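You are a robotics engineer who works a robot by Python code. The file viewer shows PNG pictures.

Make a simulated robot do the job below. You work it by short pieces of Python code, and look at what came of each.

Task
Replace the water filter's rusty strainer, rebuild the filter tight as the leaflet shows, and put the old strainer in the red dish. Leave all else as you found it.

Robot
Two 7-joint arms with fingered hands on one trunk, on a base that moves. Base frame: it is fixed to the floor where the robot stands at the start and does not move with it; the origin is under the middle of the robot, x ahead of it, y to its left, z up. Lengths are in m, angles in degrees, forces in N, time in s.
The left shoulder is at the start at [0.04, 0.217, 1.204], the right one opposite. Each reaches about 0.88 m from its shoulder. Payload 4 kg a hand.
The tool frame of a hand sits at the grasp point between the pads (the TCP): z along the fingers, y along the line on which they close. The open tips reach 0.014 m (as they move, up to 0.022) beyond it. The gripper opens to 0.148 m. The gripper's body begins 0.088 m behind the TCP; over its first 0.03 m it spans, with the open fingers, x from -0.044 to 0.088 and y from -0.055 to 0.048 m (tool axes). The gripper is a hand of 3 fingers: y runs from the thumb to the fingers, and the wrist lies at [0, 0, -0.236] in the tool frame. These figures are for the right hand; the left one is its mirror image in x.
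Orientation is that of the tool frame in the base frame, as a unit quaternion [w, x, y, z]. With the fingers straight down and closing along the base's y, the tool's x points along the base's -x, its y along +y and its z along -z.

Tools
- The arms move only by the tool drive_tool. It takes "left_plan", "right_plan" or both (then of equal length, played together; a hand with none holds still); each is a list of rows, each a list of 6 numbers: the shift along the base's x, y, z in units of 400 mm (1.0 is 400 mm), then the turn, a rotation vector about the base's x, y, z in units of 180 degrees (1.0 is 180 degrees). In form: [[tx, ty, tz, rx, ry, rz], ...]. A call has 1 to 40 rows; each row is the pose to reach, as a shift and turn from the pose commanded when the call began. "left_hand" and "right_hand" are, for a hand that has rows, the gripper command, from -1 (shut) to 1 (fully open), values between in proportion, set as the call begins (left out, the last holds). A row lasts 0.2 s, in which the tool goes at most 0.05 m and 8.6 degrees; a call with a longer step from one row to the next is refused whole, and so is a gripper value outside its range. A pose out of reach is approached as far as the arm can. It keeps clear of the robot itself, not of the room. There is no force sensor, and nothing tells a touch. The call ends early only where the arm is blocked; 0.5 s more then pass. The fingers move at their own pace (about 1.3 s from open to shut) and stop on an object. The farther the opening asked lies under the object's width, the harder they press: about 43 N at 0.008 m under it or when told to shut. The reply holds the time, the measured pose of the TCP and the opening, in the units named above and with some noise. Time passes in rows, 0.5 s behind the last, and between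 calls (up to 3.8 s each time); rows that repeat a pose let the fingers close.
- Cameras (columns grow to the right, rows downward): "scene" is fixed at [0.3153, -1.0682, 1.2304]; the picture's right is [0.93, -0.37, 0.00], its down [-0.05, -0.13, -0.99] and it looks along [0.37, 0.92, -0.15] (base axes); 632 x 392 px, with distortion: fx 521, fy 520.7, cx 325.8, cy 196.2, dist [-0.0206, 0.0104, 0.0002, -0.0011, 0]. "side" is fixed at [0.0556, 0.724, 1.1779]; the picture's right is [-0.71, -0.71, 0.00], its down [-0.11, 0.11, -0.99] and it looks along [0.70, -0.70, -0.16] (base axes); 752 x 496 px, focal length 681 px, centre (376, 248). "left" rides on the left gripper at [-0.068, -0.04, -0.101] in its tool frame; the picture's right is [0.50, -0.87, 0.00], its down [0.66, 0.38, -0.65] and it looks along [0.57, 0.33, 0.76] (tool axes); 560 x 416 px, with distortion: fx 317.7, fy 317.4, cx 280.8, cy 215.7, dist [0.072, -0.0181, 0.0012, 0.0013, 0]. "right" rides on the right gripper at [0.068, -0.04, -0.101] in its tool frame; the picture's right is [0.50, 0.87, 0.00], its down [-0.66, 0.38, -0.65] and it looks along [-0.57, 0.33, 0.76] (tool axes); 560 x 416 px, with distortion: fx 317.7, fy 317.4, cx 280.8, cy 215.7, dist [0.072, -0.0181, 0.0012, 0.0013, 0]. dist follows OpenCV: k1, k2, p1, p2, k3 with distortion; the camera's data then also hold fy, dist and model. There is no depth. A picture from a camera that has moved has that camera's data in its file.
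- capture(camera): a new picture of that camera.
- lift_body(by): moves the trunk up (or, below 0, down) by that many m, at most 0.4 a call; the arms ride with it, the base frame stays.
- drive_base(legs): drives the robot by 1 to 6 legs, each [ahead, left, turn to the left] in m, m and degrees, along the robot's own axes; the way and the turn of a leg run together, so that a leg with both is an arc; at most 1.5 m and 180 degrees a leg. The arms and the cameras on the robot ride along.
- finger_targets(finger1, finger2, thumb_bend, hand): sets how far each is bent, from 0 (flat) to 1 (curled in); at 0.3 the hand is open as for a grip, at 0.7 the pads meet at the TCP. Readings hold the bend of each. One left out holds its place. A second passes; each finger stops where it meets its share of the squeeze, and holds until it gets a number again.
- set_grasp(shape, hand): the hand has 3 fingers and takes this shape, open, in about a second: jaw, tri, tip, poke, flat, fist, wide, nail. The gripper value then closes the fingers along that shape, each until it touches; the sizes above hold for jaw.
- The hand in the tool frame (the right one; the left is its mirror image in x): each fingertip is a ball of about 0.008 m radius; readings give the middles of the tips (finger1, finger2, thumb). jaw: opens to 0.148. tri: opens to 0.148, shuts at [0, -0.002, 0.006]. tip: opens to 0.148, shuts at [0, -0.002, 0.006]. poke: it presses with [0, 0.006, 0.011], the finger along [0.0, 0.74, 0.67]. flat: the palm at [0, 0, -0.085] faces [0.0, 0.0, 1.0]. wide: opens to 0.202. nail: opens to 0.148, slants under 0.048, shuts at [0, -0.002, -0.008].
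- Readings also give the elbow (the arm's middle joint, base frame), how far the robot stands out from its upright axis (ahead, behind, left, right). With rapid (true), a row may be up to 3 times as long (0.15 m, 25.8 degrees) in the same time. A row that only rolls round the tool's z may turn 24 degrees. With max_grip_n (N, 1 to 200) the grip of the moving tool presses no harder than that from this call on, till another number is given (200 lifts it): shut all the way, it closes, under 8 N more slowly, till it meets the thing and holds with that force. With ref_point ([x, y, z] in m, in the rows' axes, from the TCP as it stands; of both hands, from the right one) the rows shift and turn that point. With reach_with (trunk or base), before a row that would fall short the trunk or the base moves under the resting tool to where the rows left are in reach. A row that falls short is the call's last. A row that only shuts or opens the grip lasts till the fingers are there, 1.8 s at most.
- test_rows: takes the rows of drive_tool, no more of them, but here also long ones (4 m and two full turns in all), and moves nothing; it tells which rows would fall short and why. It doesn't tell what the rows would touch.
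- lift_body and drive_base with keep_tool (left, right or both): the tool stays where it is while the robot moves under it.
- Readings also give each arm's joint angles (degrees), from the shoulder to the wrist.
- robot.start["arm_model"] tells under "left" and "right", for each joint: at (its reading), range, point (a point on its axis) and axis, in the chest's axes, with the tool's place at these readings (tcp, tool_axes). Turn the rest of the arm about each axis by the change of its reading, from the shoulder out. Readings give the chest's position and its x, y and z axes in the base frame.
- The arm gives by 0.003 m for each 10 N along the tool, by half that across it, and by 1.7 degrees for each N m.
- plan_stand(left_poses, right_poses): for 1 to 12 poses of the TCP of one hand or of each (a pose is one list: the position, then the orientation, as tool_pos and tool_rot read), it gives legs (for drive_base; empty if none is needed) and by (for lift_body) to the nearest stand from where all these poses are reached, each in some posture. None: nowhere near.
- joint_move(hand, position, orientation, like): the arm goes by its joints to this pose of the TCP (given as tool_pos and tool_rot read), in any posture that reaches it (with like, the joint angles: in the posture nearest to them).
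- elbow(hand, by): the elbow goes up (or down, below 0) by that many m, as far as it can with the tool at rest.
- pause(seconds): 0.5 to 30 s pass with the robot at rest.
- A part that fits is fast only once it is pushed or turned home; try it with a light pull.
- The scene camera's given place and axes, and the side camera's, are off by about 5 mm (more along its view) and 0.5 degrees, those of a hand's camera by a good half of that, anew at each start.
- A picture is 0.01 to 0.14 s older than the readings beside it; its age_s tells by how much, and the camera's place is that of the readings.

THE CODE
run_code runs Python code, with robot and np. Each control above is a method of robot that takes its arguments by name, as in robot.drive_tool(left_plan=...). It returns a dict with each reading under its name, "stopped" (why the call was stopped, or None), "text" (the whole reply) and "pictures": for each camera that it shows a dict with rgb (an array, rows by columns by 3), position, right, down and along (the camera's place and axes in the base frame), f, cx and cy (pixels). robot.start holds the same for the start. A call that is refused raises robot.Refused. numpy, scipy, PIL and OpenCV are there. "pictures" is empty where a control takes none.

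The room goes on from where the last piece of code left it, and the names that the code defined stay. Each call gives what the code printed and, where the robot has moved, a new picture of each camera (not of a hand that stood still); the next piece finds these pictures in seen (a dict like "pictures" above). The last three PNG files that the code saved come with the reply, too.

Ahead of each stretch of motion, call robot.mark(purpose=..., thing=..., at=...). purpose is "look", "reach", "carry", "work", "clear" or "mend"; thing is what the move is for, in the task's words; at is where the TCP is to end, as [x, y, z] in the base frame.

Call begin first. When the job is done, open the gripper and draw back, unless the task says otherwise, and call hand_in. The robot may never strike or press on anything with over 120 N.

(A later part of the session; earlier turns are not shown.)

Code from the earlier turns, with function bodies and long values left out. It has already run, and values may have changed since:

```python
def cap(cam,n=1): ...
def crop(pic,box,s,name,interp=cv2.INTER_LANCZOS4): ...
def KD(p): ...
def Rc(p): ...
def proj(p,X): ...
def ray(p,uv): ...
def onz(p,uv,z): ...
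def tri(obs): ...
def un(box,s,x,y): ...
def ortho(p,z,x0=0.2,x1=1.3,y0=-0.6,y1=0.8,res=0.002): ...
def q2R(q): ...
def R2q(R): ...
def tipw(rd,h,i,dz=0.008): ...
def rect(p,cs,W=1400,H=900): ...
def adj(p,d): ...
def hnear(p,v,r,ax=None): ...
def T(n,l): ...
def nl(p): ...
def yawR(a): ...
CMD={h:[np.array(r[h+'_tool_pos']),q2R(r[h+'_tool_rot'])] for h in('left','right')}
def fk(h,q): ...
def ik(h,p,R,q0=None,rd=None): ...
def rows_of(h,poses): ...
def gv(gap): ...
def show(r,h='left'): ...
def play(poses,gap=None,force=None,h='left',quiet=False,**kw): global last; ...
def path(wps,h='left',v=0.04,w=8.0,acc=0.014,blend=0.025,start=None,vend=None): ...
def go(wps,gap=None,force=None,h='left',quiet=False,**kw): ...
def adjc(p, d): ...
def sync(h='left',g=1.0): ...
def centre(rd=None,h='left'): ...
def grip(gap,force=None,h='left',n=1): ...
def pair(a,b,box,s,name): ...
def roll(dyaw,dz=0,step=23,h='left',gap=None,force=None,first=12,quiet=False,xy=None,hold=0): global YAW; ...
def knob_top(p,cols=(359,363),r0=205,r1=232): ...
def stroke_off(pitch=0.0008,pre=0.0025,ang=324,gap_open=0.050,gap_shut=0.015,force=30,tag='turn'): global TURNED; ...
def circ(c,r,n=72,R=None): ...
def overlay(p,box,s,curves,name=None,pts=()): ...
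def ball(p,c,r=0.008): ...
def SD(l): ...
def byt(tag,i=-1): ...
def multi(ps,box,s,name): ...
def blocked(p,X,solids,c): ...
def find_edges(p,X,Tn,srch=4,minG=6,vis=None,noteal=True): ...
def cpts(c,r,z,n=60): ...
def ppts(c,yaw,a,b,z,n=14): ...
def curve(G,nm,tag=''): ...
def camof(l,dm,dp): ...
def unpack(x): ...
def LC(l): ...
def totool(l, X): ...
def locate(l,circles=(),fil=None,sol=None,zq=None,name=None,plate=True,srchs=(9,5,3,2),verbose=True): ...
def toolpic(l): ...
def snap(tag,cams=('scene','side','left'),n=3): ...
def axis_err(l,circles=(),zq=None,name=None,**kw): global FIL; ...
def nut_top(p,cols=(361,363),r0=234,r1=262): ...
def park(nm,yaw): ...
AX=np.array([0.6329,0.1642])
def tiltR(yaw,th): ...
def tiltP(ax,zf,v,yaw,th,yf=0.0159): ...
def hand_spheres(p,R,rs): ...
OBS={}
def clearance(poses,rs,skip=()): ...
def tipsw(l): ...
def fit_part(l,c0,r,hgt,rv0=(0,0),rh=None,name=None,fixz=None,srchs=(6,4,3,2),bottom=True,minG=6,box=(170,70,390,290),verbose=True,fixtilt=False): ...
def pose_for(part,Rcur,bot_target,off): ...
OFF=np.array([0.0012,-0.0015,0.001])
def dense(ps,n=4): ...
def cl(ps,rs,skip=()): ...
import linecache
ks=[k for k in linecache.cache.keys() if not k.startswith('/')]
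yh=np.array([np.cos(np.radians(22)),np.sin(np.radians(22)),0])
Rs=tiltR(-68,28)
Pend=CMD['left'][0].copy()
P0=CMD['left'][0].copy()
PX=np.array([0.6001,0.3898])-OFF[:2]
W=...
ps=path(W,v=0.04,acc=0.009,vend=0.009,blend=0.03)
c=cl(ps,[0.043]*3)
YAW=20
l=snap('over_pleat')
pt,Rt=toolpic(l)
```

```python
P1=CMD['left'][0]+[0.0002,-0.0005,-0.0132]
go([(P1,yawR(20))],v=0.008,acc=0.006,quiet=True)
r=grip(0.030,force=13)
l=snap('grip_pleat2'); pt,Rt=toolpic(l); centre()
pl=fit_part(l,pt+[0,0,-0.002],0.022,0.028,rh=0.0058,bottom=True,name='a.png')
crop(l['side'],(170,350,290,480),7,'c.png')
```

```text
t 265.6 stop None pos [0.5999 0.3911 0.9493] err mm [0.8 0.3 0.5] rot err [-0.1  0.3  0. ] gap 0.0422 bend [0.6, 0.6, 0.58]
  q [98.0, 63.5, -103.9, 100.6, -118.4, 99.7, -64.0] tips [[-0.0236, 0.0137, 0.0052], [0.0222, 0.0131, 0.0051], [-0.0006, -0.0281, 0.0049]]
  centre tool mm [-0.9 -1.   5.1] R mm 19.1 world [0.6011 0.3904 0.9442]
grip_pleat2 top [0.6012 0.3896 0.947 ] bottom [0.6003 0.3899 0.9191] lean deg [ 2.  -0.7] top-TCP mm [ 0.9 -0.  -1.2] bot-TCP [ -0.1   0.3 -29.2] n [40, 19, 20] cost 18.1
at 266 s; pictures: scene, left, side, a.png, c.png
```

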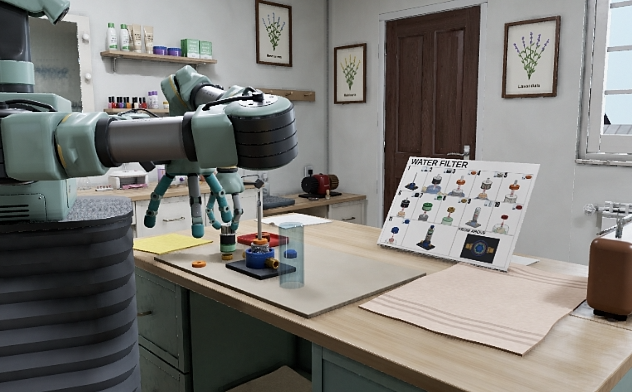

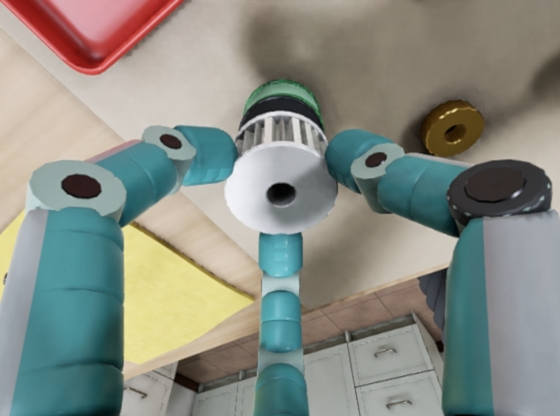

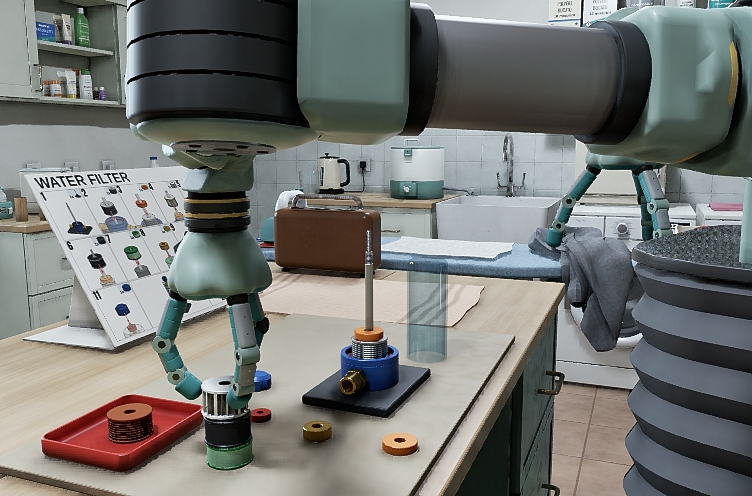

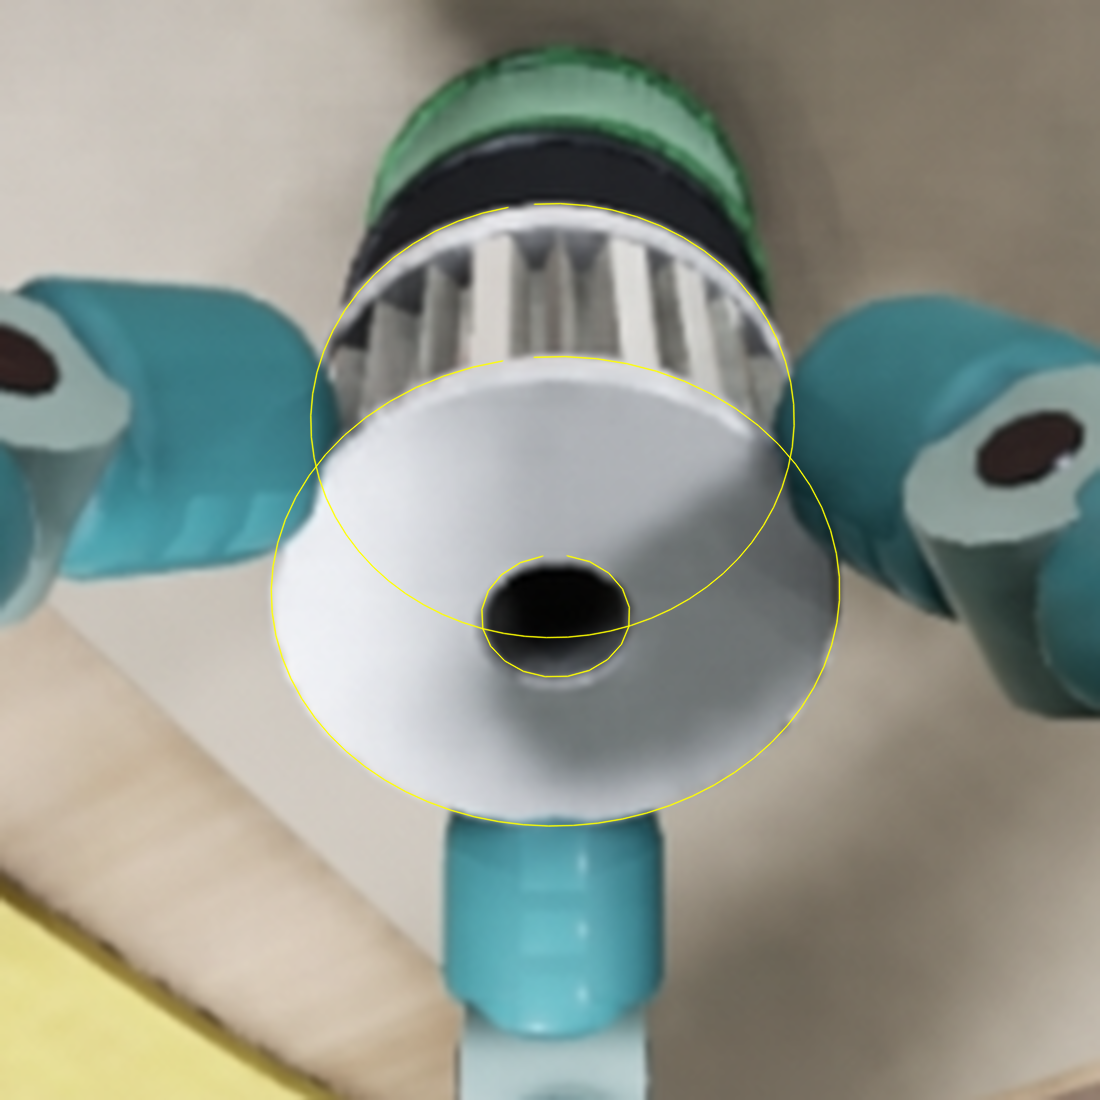

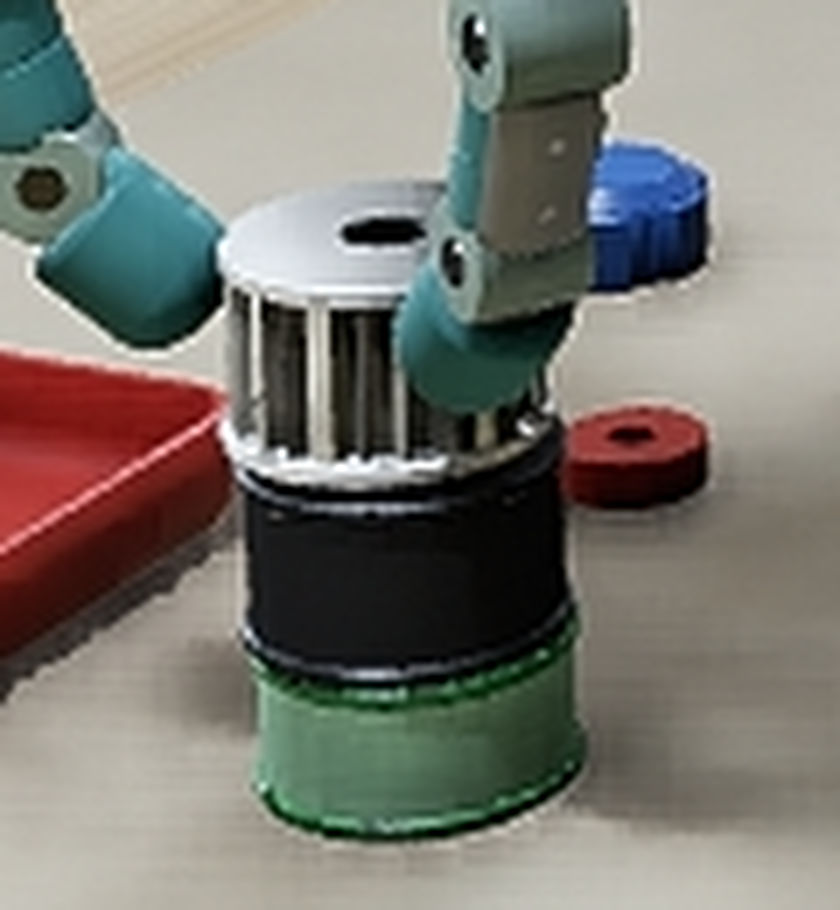

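```python
def yaw_now(): 
    x=CMD['left'][1].apply([0,1,0]); a=np.degrees(np.arctan2(x[1],x[0]))-90; return a+360*round((YAW-a)/360)
def carry_path(xy,zh,yaw1,lift=0.035,over=0.008,frac=0.66,v=0.04,acc=0.009):
    P0=CMD['left'][0].copy(); y0=yaw_now(); Ph=np.r_[xy,zh]; mid=P0+(Ph-P0)*frac; mid[2]=zh+over+0.003
    return path([(P0+[0,0,lift],yawR(y0+0.05*(yaw1-y0))),(mid,yawR(y0+0.75*(yaw1-y0))),(Ph+[0,0,over],yawR(yaw1)),(Ph,yawR(yaw1))],v=v,acc=acc,vend=0.008,blend=0.035)
def rodview(l,part,r,h,zq=1.071,rh=0.0058,circ=((0.035,0.920,[]),),box=(330,180,420,270),bottom=True,**kw):
    pt,Rt=toolpic(l); g=fit_part(l,pt+Rt.apply(part['top_t']),r,h,rh=rh,bottom=bottom,name='b.png',**kw)
    f,A=locate(l,list(circ),zq=zq,name='a.png',verbose=False)
    print('  rod',A[:2],'rod-top mm',np.round((A-g['top'])[:2]*1000,1),'rod-bot mm',np.round((A-g['bot'])[:2]*1000,1),'rod-TCP',np.round((A-pt)[:2]*1000,1),'plate yaw',round(np.degrees(f[2]),1),'tool-CMD',np.round((pt-l['cmd'][0])*1000,1))
    overlay(SD(l),box,10,[],'c.png'); return g,A
SOL=[(0.035,0.87,0.92),(0.022,0.92,0.937),(0.0175,0.937,0.947),(0.005,0.9,1.071)]
robot.mark(purpose='carry',thing='pleated disc onto the rod',at=[*map(float,AX),0.989])
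ps=carry_path(AX,1.112,75); print(len(ps),cl(ps[2:],[0.028]*3,skip=('tower',)))
for p,R in ps[-7:]: print(np.round(np.linalg.norm(p[:2]-AX),4),round(p[2]-0.029,4))
r=play(ps); YAW=75
l=snap('pleat_over'); g,A=rodview(l,pl,0.022,0.028)
```

```text
13 {}
0.117 1.058
0.0887 1.0815
0.0577 1.0921
0.0303 1.0922
0.01 1.0914
0.0001 1.0882
0.0 1.083
t 269.3 stop None pos [0.6321 0.1614 1.1125] err mm [-0.8 -2.8  0.5] rot err [0.  0.2 0.1] gap 0.0414 bend [0.6, 0.6, 0.59]
  q [107.7, 33.1, -89.3, 94.1, -117.2, 123.1, 4.9] tips [[-0.0236, 0.0137, 0.0052], [0.0222, 0.0131, 0.0051], [-0.0006, -0.0281, 0.0049]]
pleat_over top [0.6334 0.1613 1.112 ] bottom [0.6325 0.1606 1.084 ] lean deg [1.9 1.3] top-TCP mm [ 0.6  0.6 -1.2] bot-TCP [ -0.3  -0.  -29.1] n [42, 19, 20] cost 23.5
  rod [0.6338 0.1629] rod-top mm [0.4 1.6] rod-bot mm [1.3 2.3] rod-TCP [1.  2.2] plate yaw 21.4 tool-CMD [-0.  -3.6  1.2]
at 269 s; pictures: scene, left, side, b.png, a.png, c.png
```

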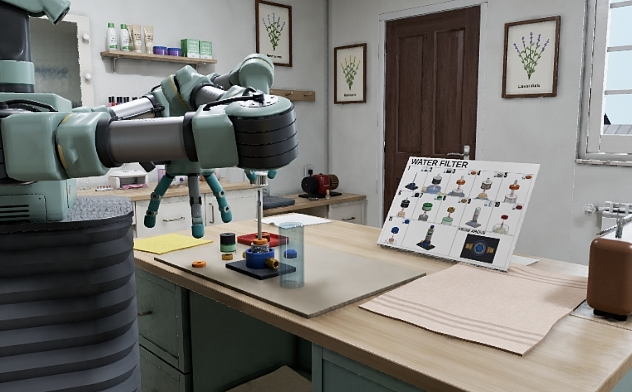

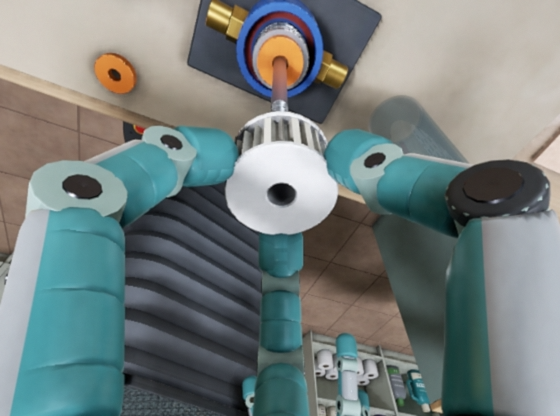

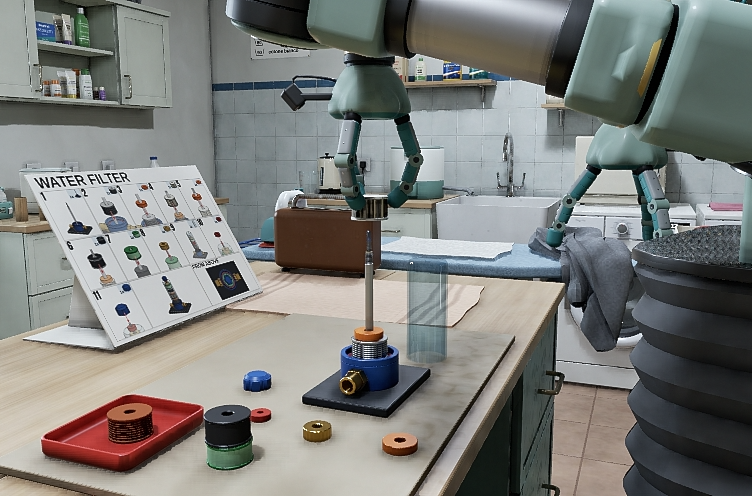

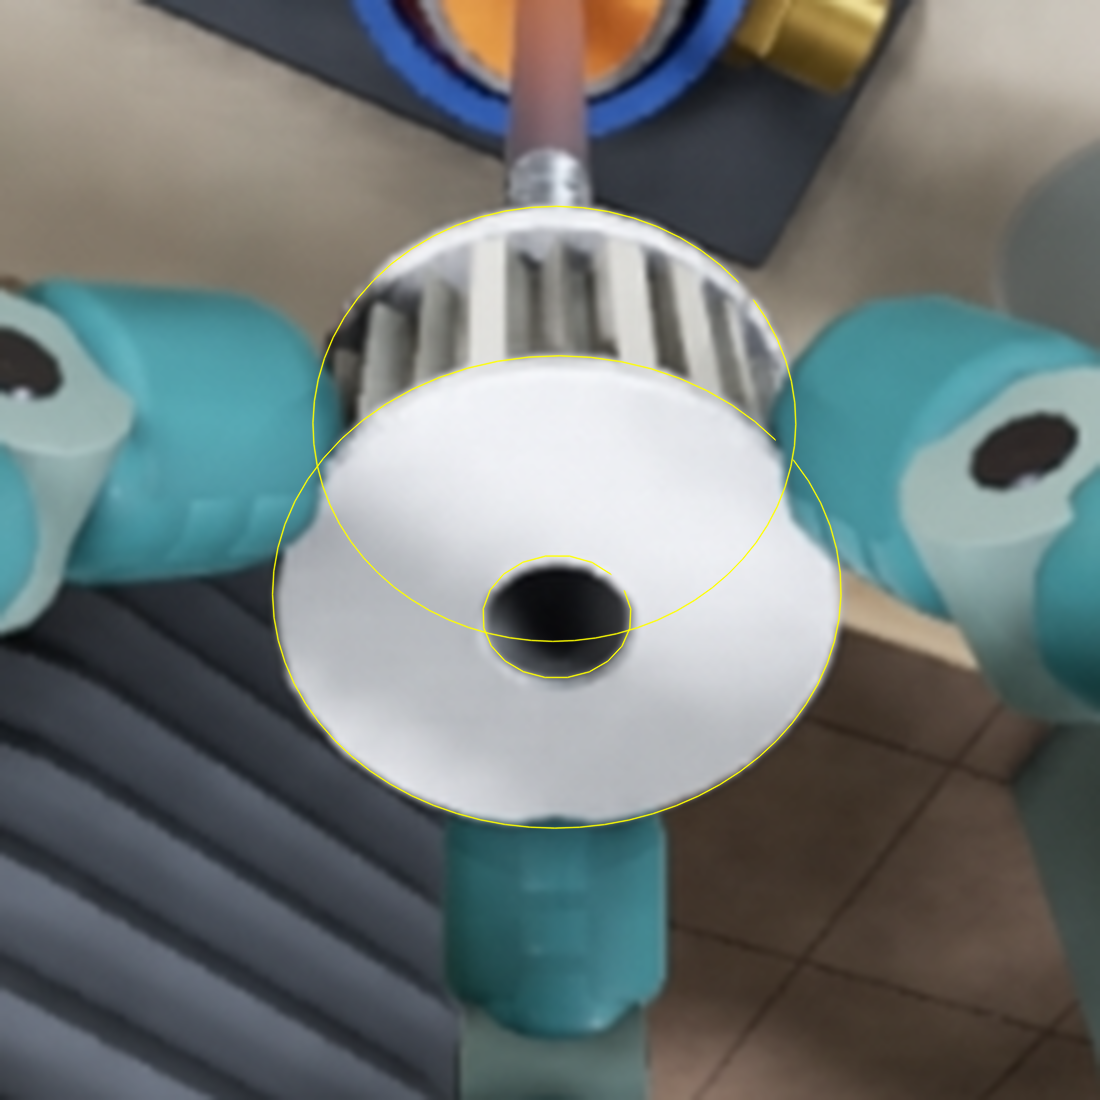

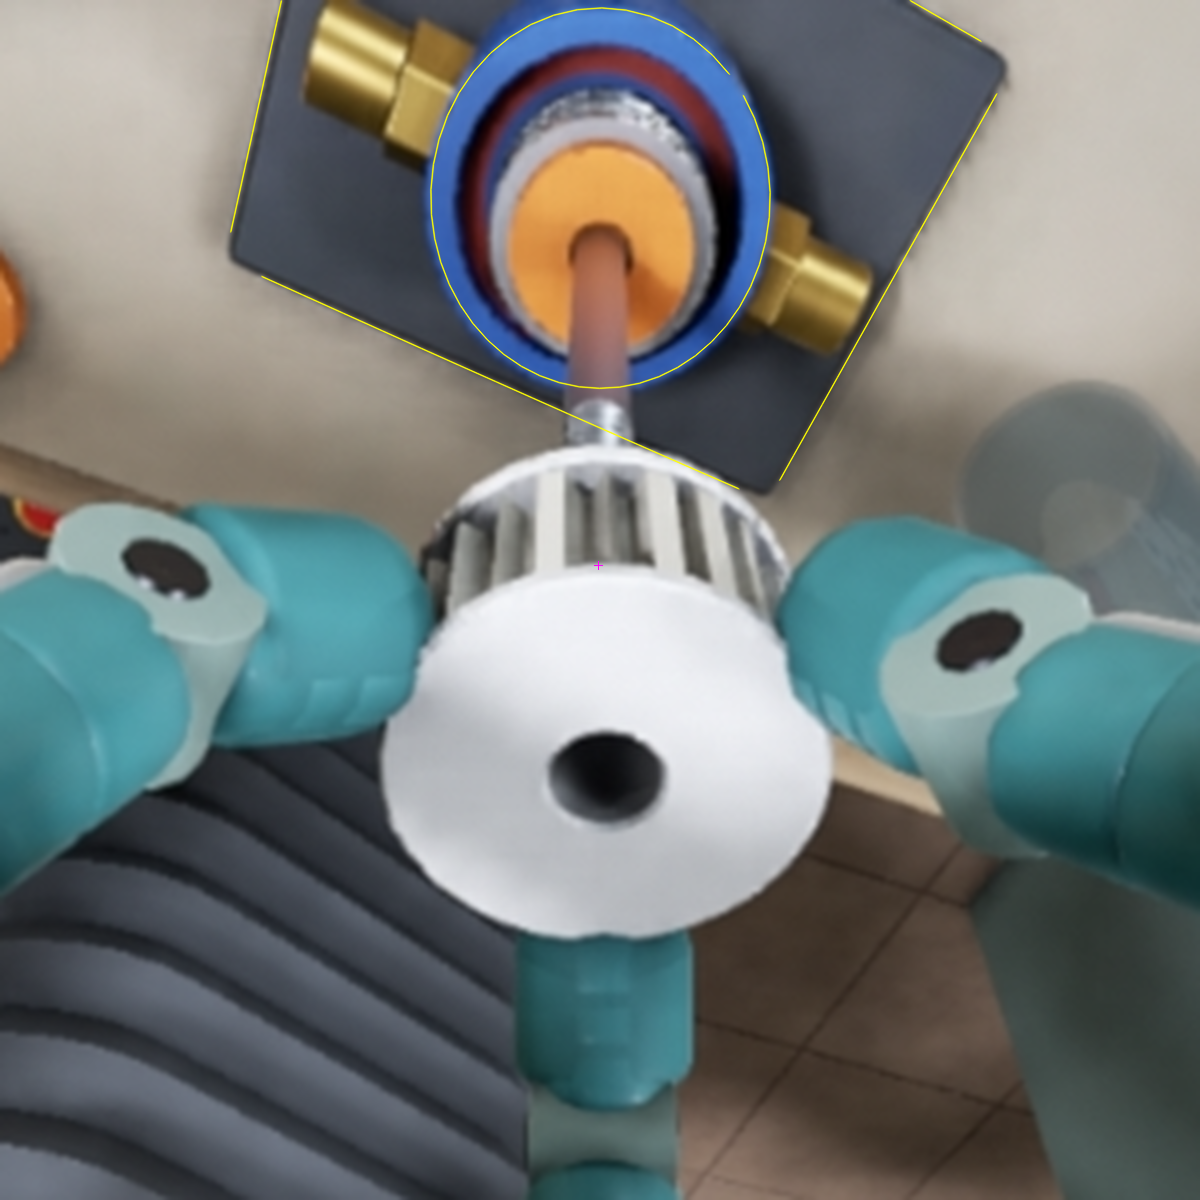

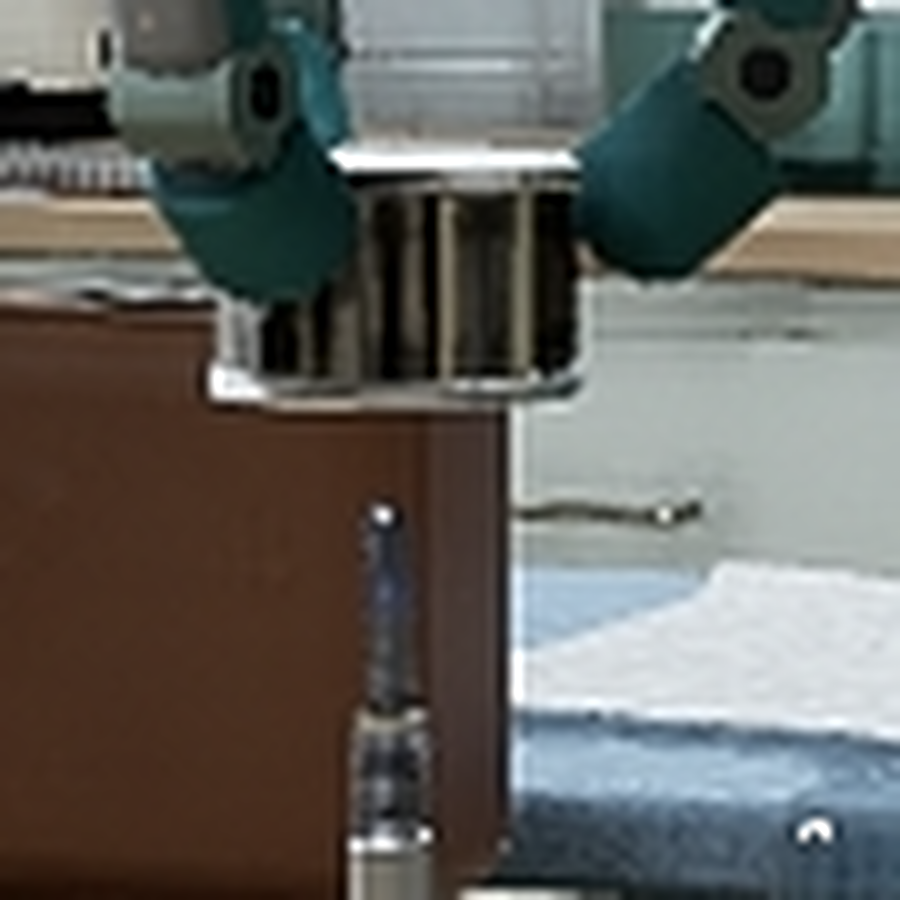

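```python
P1=CMD['left'][0]+[0.0005,0.0011,0]
r=go([(P1+[0,0,-0.006],yawR(75)),(np.r_[P1[:2],1.0775],yawR(75))],v=0.012,acc=0.006,vend=0.005,blend=0.003)
l=snap('pleat_tip'); g,A=rodview(l,pl,0.022,0.028,zq=1.05,box=(330,200,420,290))
```

```text
t 270.7 stop None pos [0.6333 0.1637 1.0781] err mm [-0.1 -1.6  0.6] rot err [0.  0.2 0.1] gap 0.0412 bend [0.6, 0.6, 0.59]
  q [103.7, 34.1, -89.4, 96.2, -118.7, 119.8, 7.5] tips [[-0.0235, 0.0127, 0.0042], [0.0222, 0.0131, 0.0051], [-0.0006, -0.0281, 0.0049]]
pleat_tip top [0.636  0.1636 1.0769] bottom [0.635  0.1628 1.049 ] lean deg [1.9 1.8] top-TCP mm [ 0.7  0.9 -1.2] bot-TCP [ -0.3   0.  -29.2] n [42, 18, 19] cost 19.7
  rod [0.634  0.1623] rod-top mm [-2.  -1.3] rod-bot mm [-1.1 -0.5] rod-TCP [-1.3 -0.4] plate yaw 21.5 tool-CMD [ 1.9 -2.6  0.6]
at 271 s; pictures: scene, left, side, b.png, a.png, c.png
```

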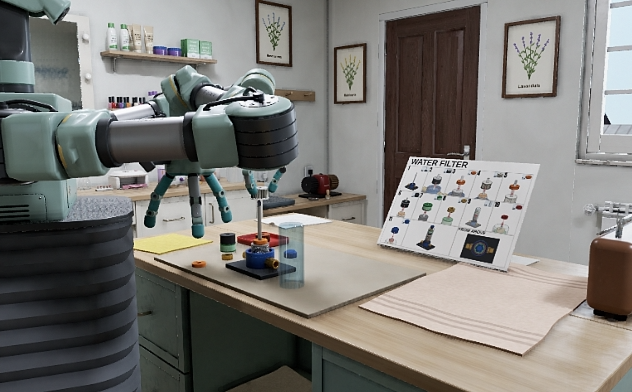

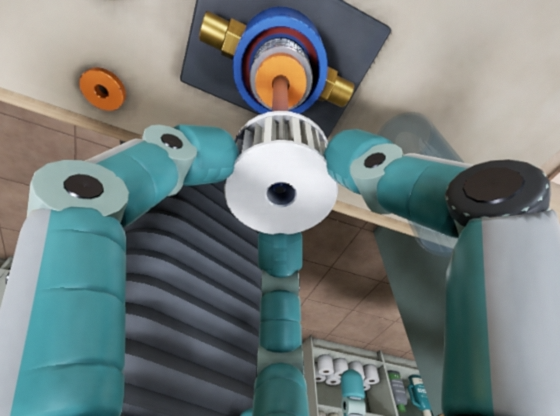

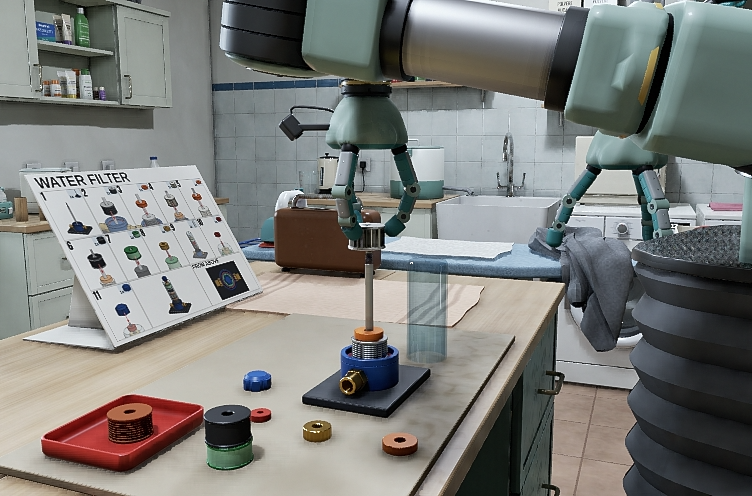

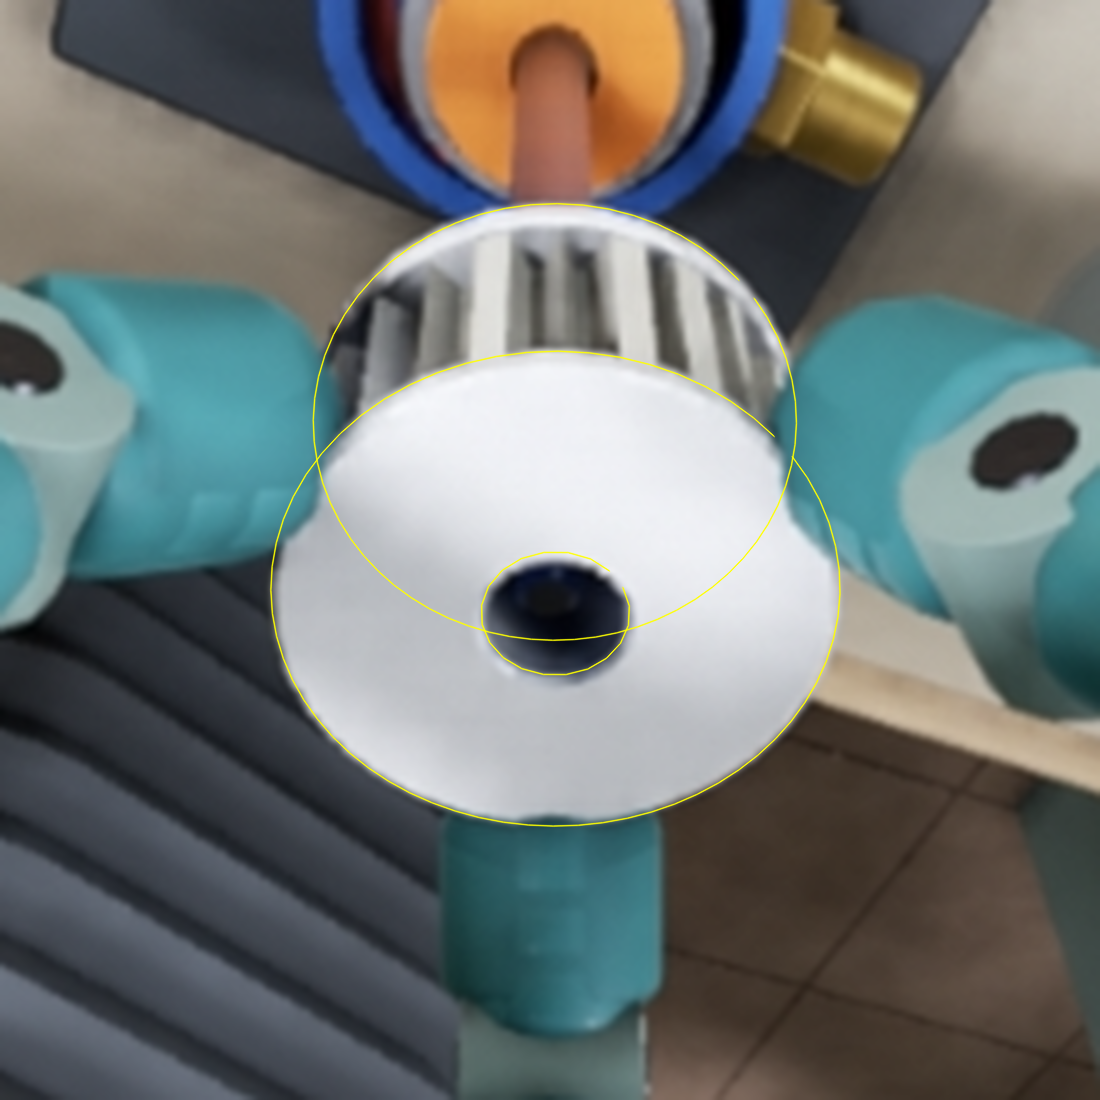

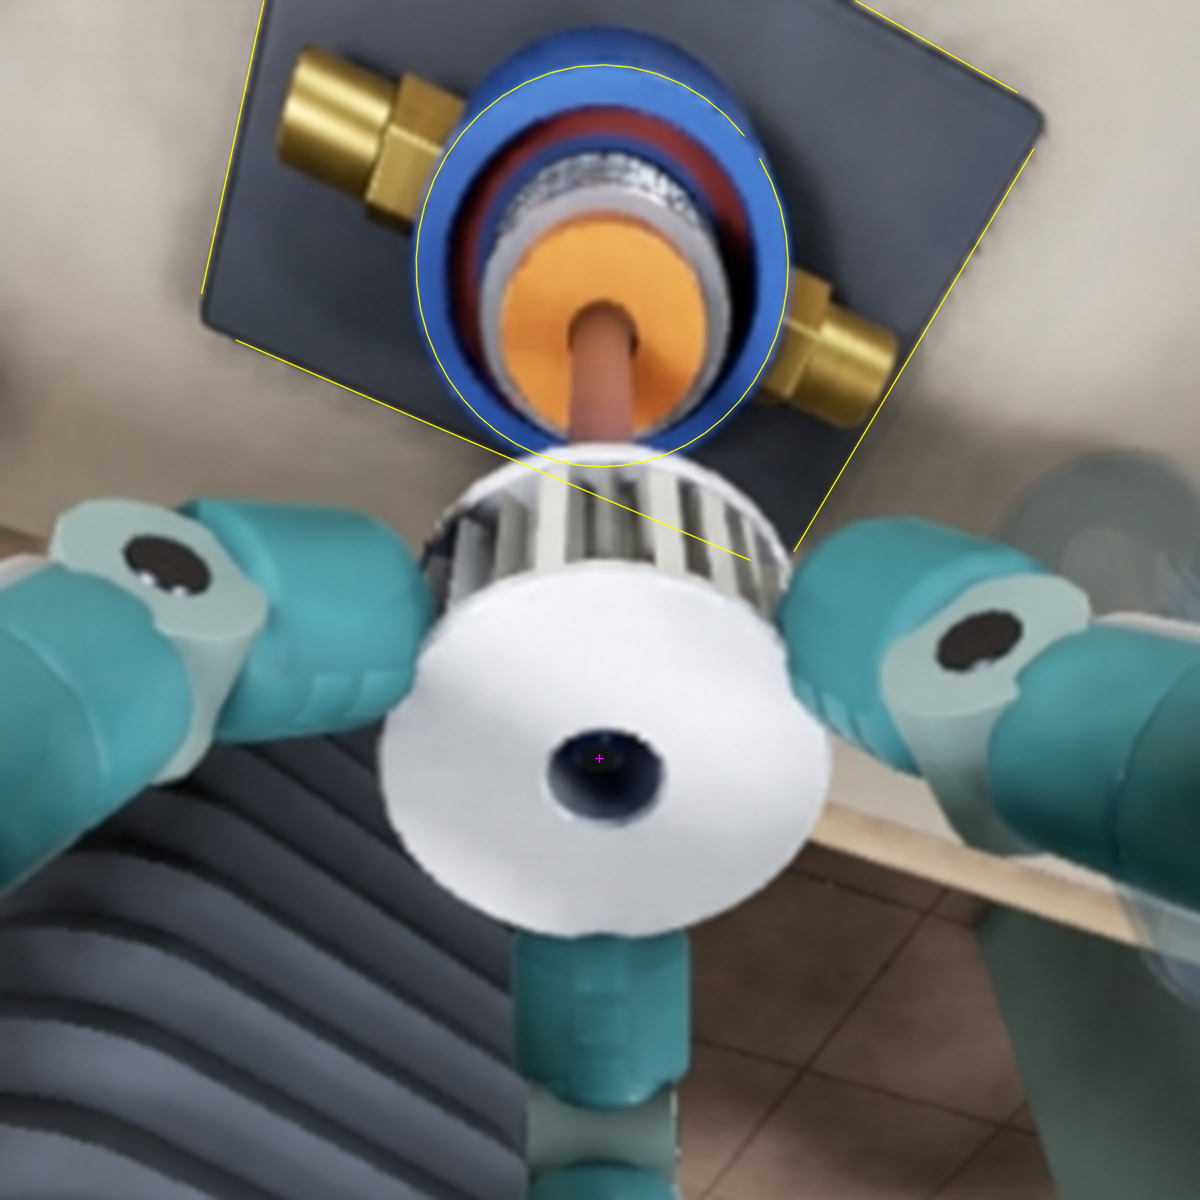

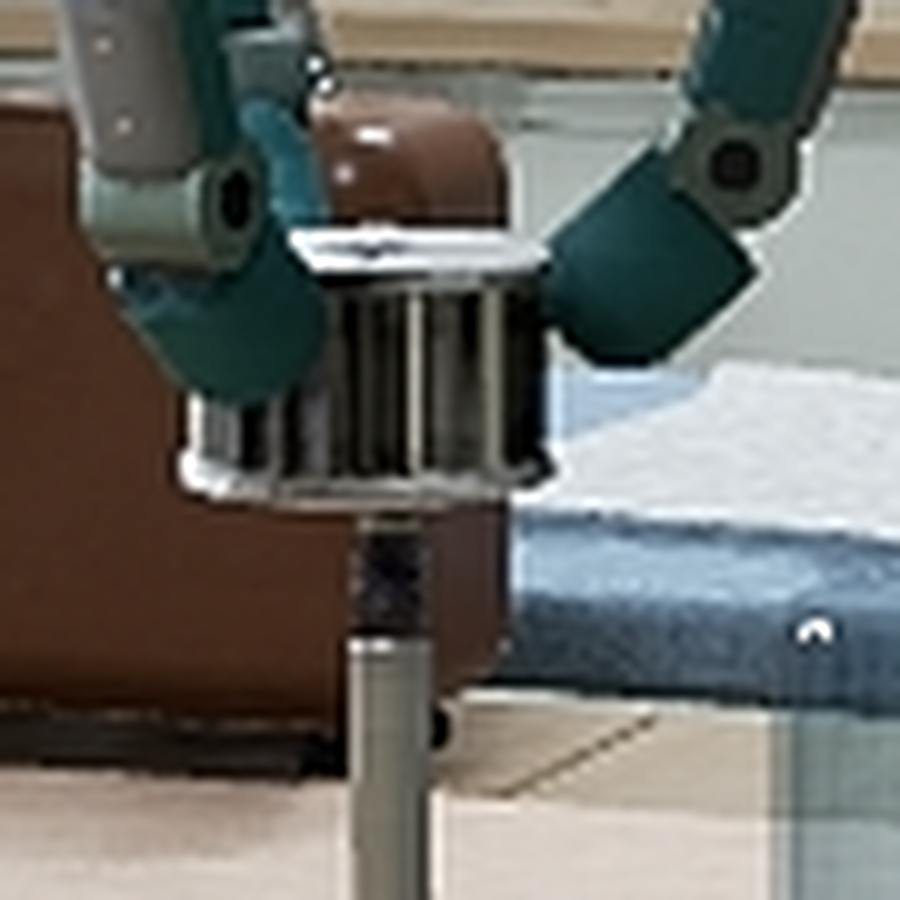

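```python
P1=CMD['left'][0]+[-0.0016,-0.0013,-0.0015]
r=play([(P1,yawR(75))])
l=snap('pleat_tip2'); g,A=rodview(l,pl,0.022,0.028,zq=1.05,box=(330,200,420,290))
```

```text
t 271.2 stop None pos [0.6319 0.1632 1.0769] err mm [ 0.1 -0.8  0.9] rot err [0.  0.2 0. ] gap 0.0412 bend [0.6, 0.6, 0.59]
  q [103.5, 34.1, -89.3, 96.7, -118.8, 119.6, 7.9] tips [[-0.0235, 0.0127, 0.0042], [0.0222, 0.0131, 0.0051], [-0.0006, -0.0281, 0.0049]]
pleat_tip2 top [0.6353 0.1633 1.0748] bottom [0.6344 0.1625 1.0469] lean deg [1.8 1.7] top-TCP mm [ 0.7  0.9 -1.2] bot-TCP [ -0.2   0.1 -29.2] n [42, 18, 19] cost 19.5
  rod [0.635  0.1629] rod-top mm [-0.3 -0.5] rod-bot mm [0.6 0.4] rod-TCP [0.4 0.4] plate yaw 21.5 tool-CMD [ 2.8 -1.6  0. ]
at 271 s; pictures: scene, side, b.png, a.png, c.png
```

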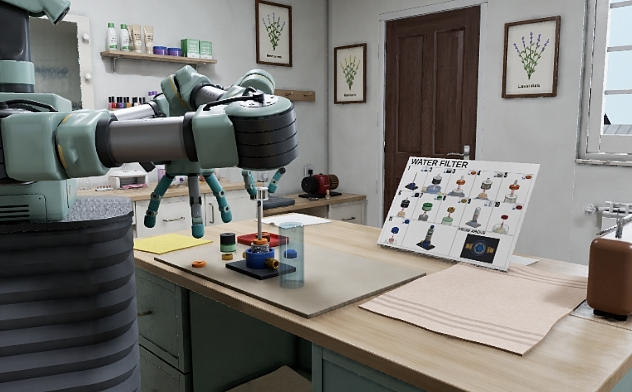

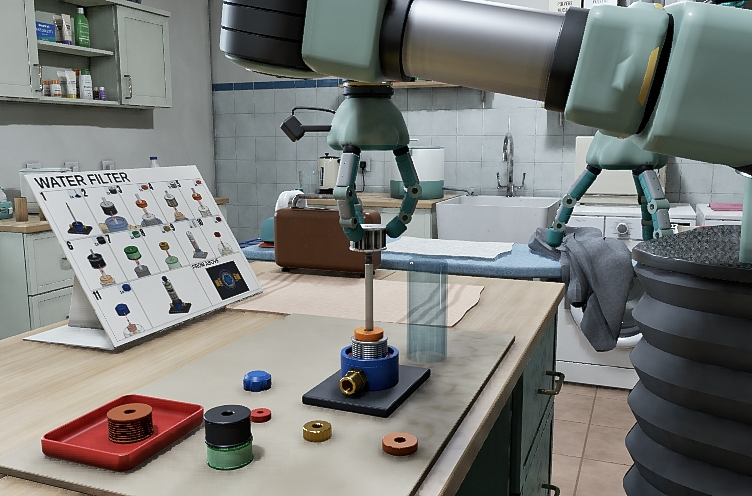

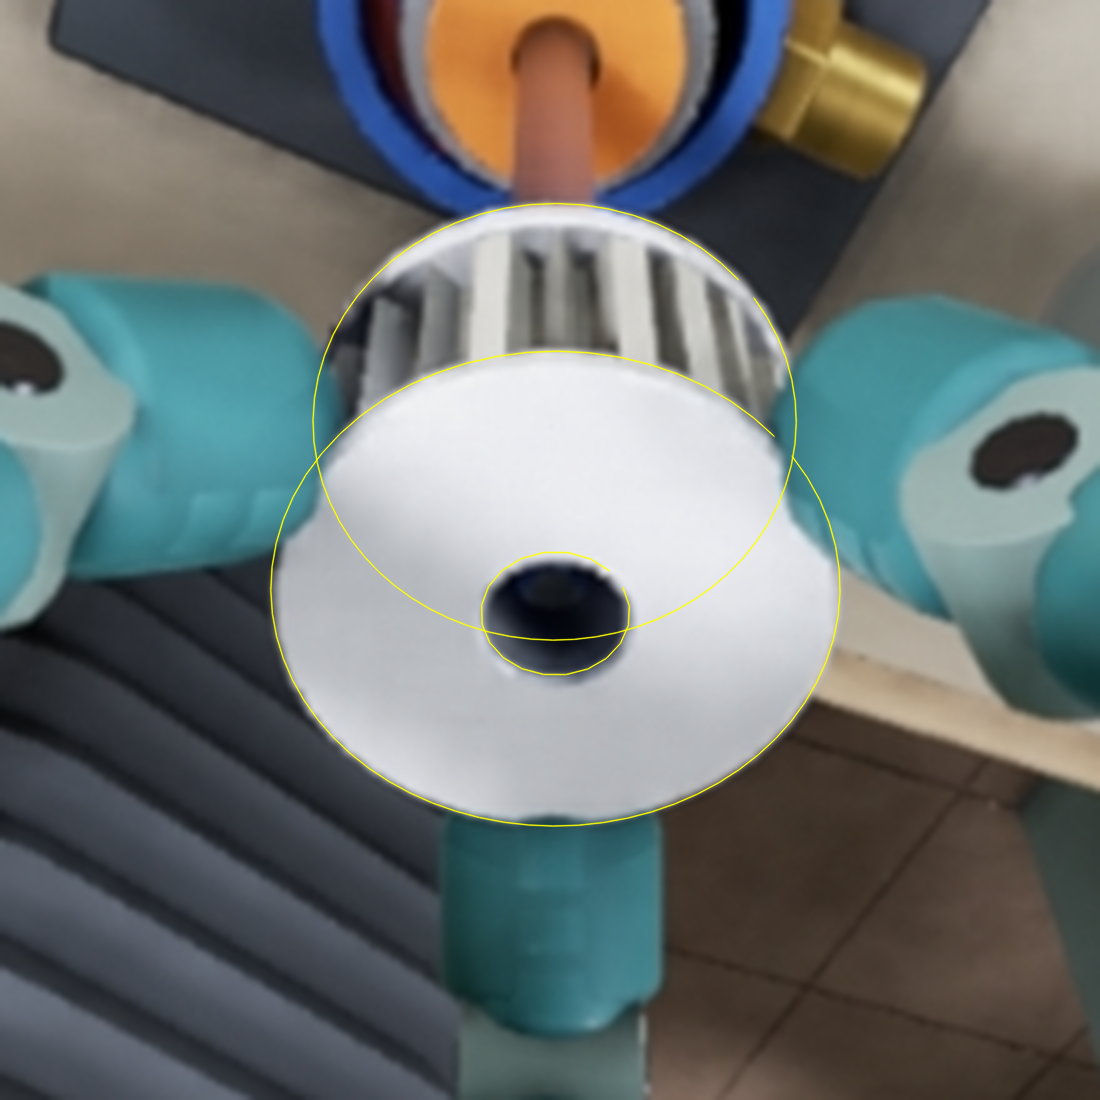

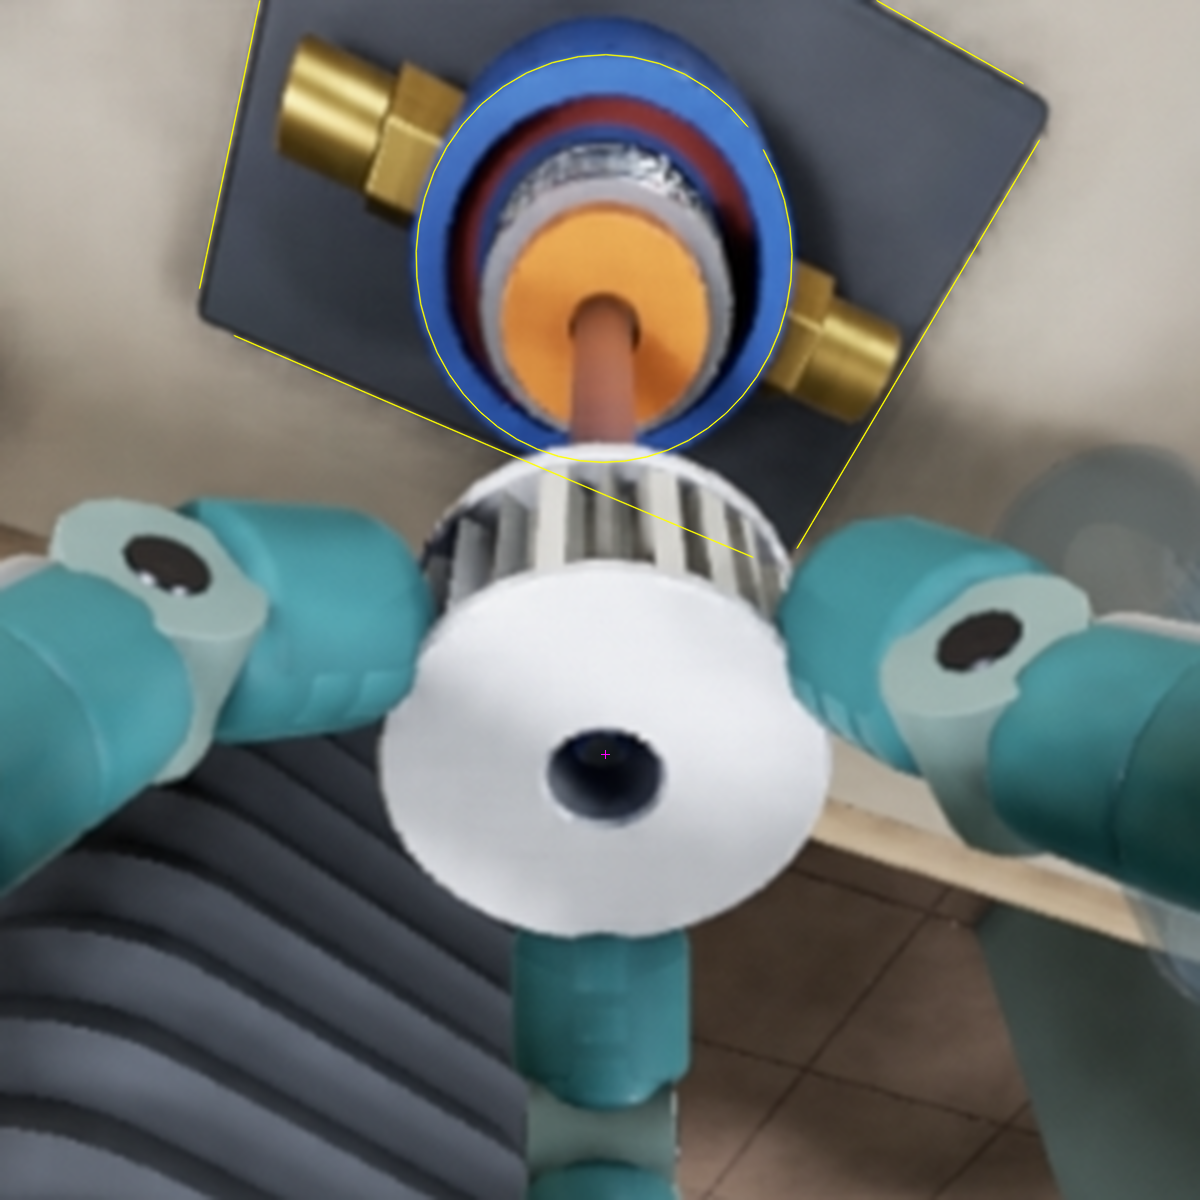

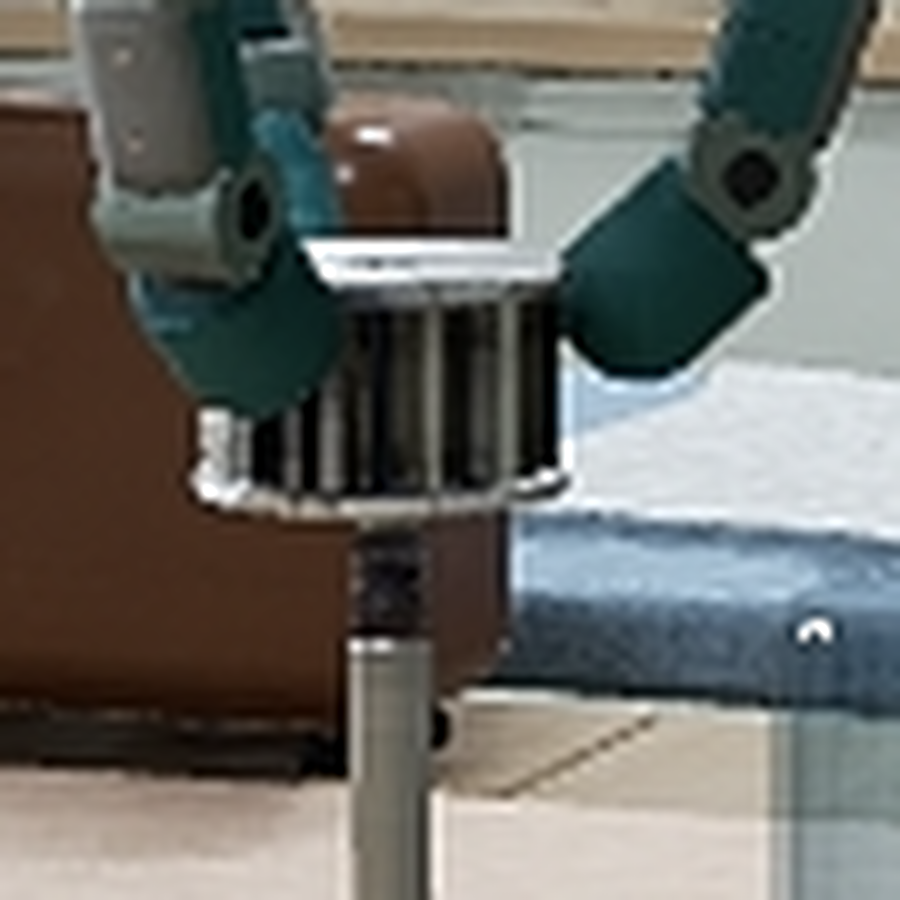

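```python
P1=CMD['left'][0]+[-0.0005,-0.0004,0]
r=play([(P1+[0,0,-dz],yawR(75)) for dz in (0.001,0.004,0.009,0.017,0.026,0.032)])
l=snap('pleat_mid'); g,A=rodview(l,pl,0.022,0.028,zq=1.04,rh=None,box=(325,215,415,305))
```

```text
t 273.0 stop None pos [0.6308 0.1621 1.045 ] err mm [-0.5 -1.5  1. ] rot err [0.  0.2 0.1] gap 0.0416 bend [0.6, 0.6, 0.58]
  q [99.8, 34.6, -89.4, 98.9, -120.3, 116.6, 10.9] tips [[-0.0242, 0.0132, 0.0063], [0.0222, 0.0131, 0.0051], [-0.0006, -0.0281, 0.0049]]
pleat_mid top [0.6332 0.1623 1.0437] bottom [0.6325 0.1614 1.0157] lean deg [1.5 2. ] top-TCP mm [ 0.9  1.2 -0.8] bot-TCP [  0.2   0.2 -28.8] n [43, 19] cost 11.7
  rod [0.6337 0.1631] rod-top mm [0.4 0.8] rod-bot mm [1.2 1.8] rod-TCP [1.4 1.9] plate yaw 21.6 tool-CMD [ 1.  -2.4  0.5]
at 273 s; pictures: scene, left, side, b.png, a.png, c.png
```

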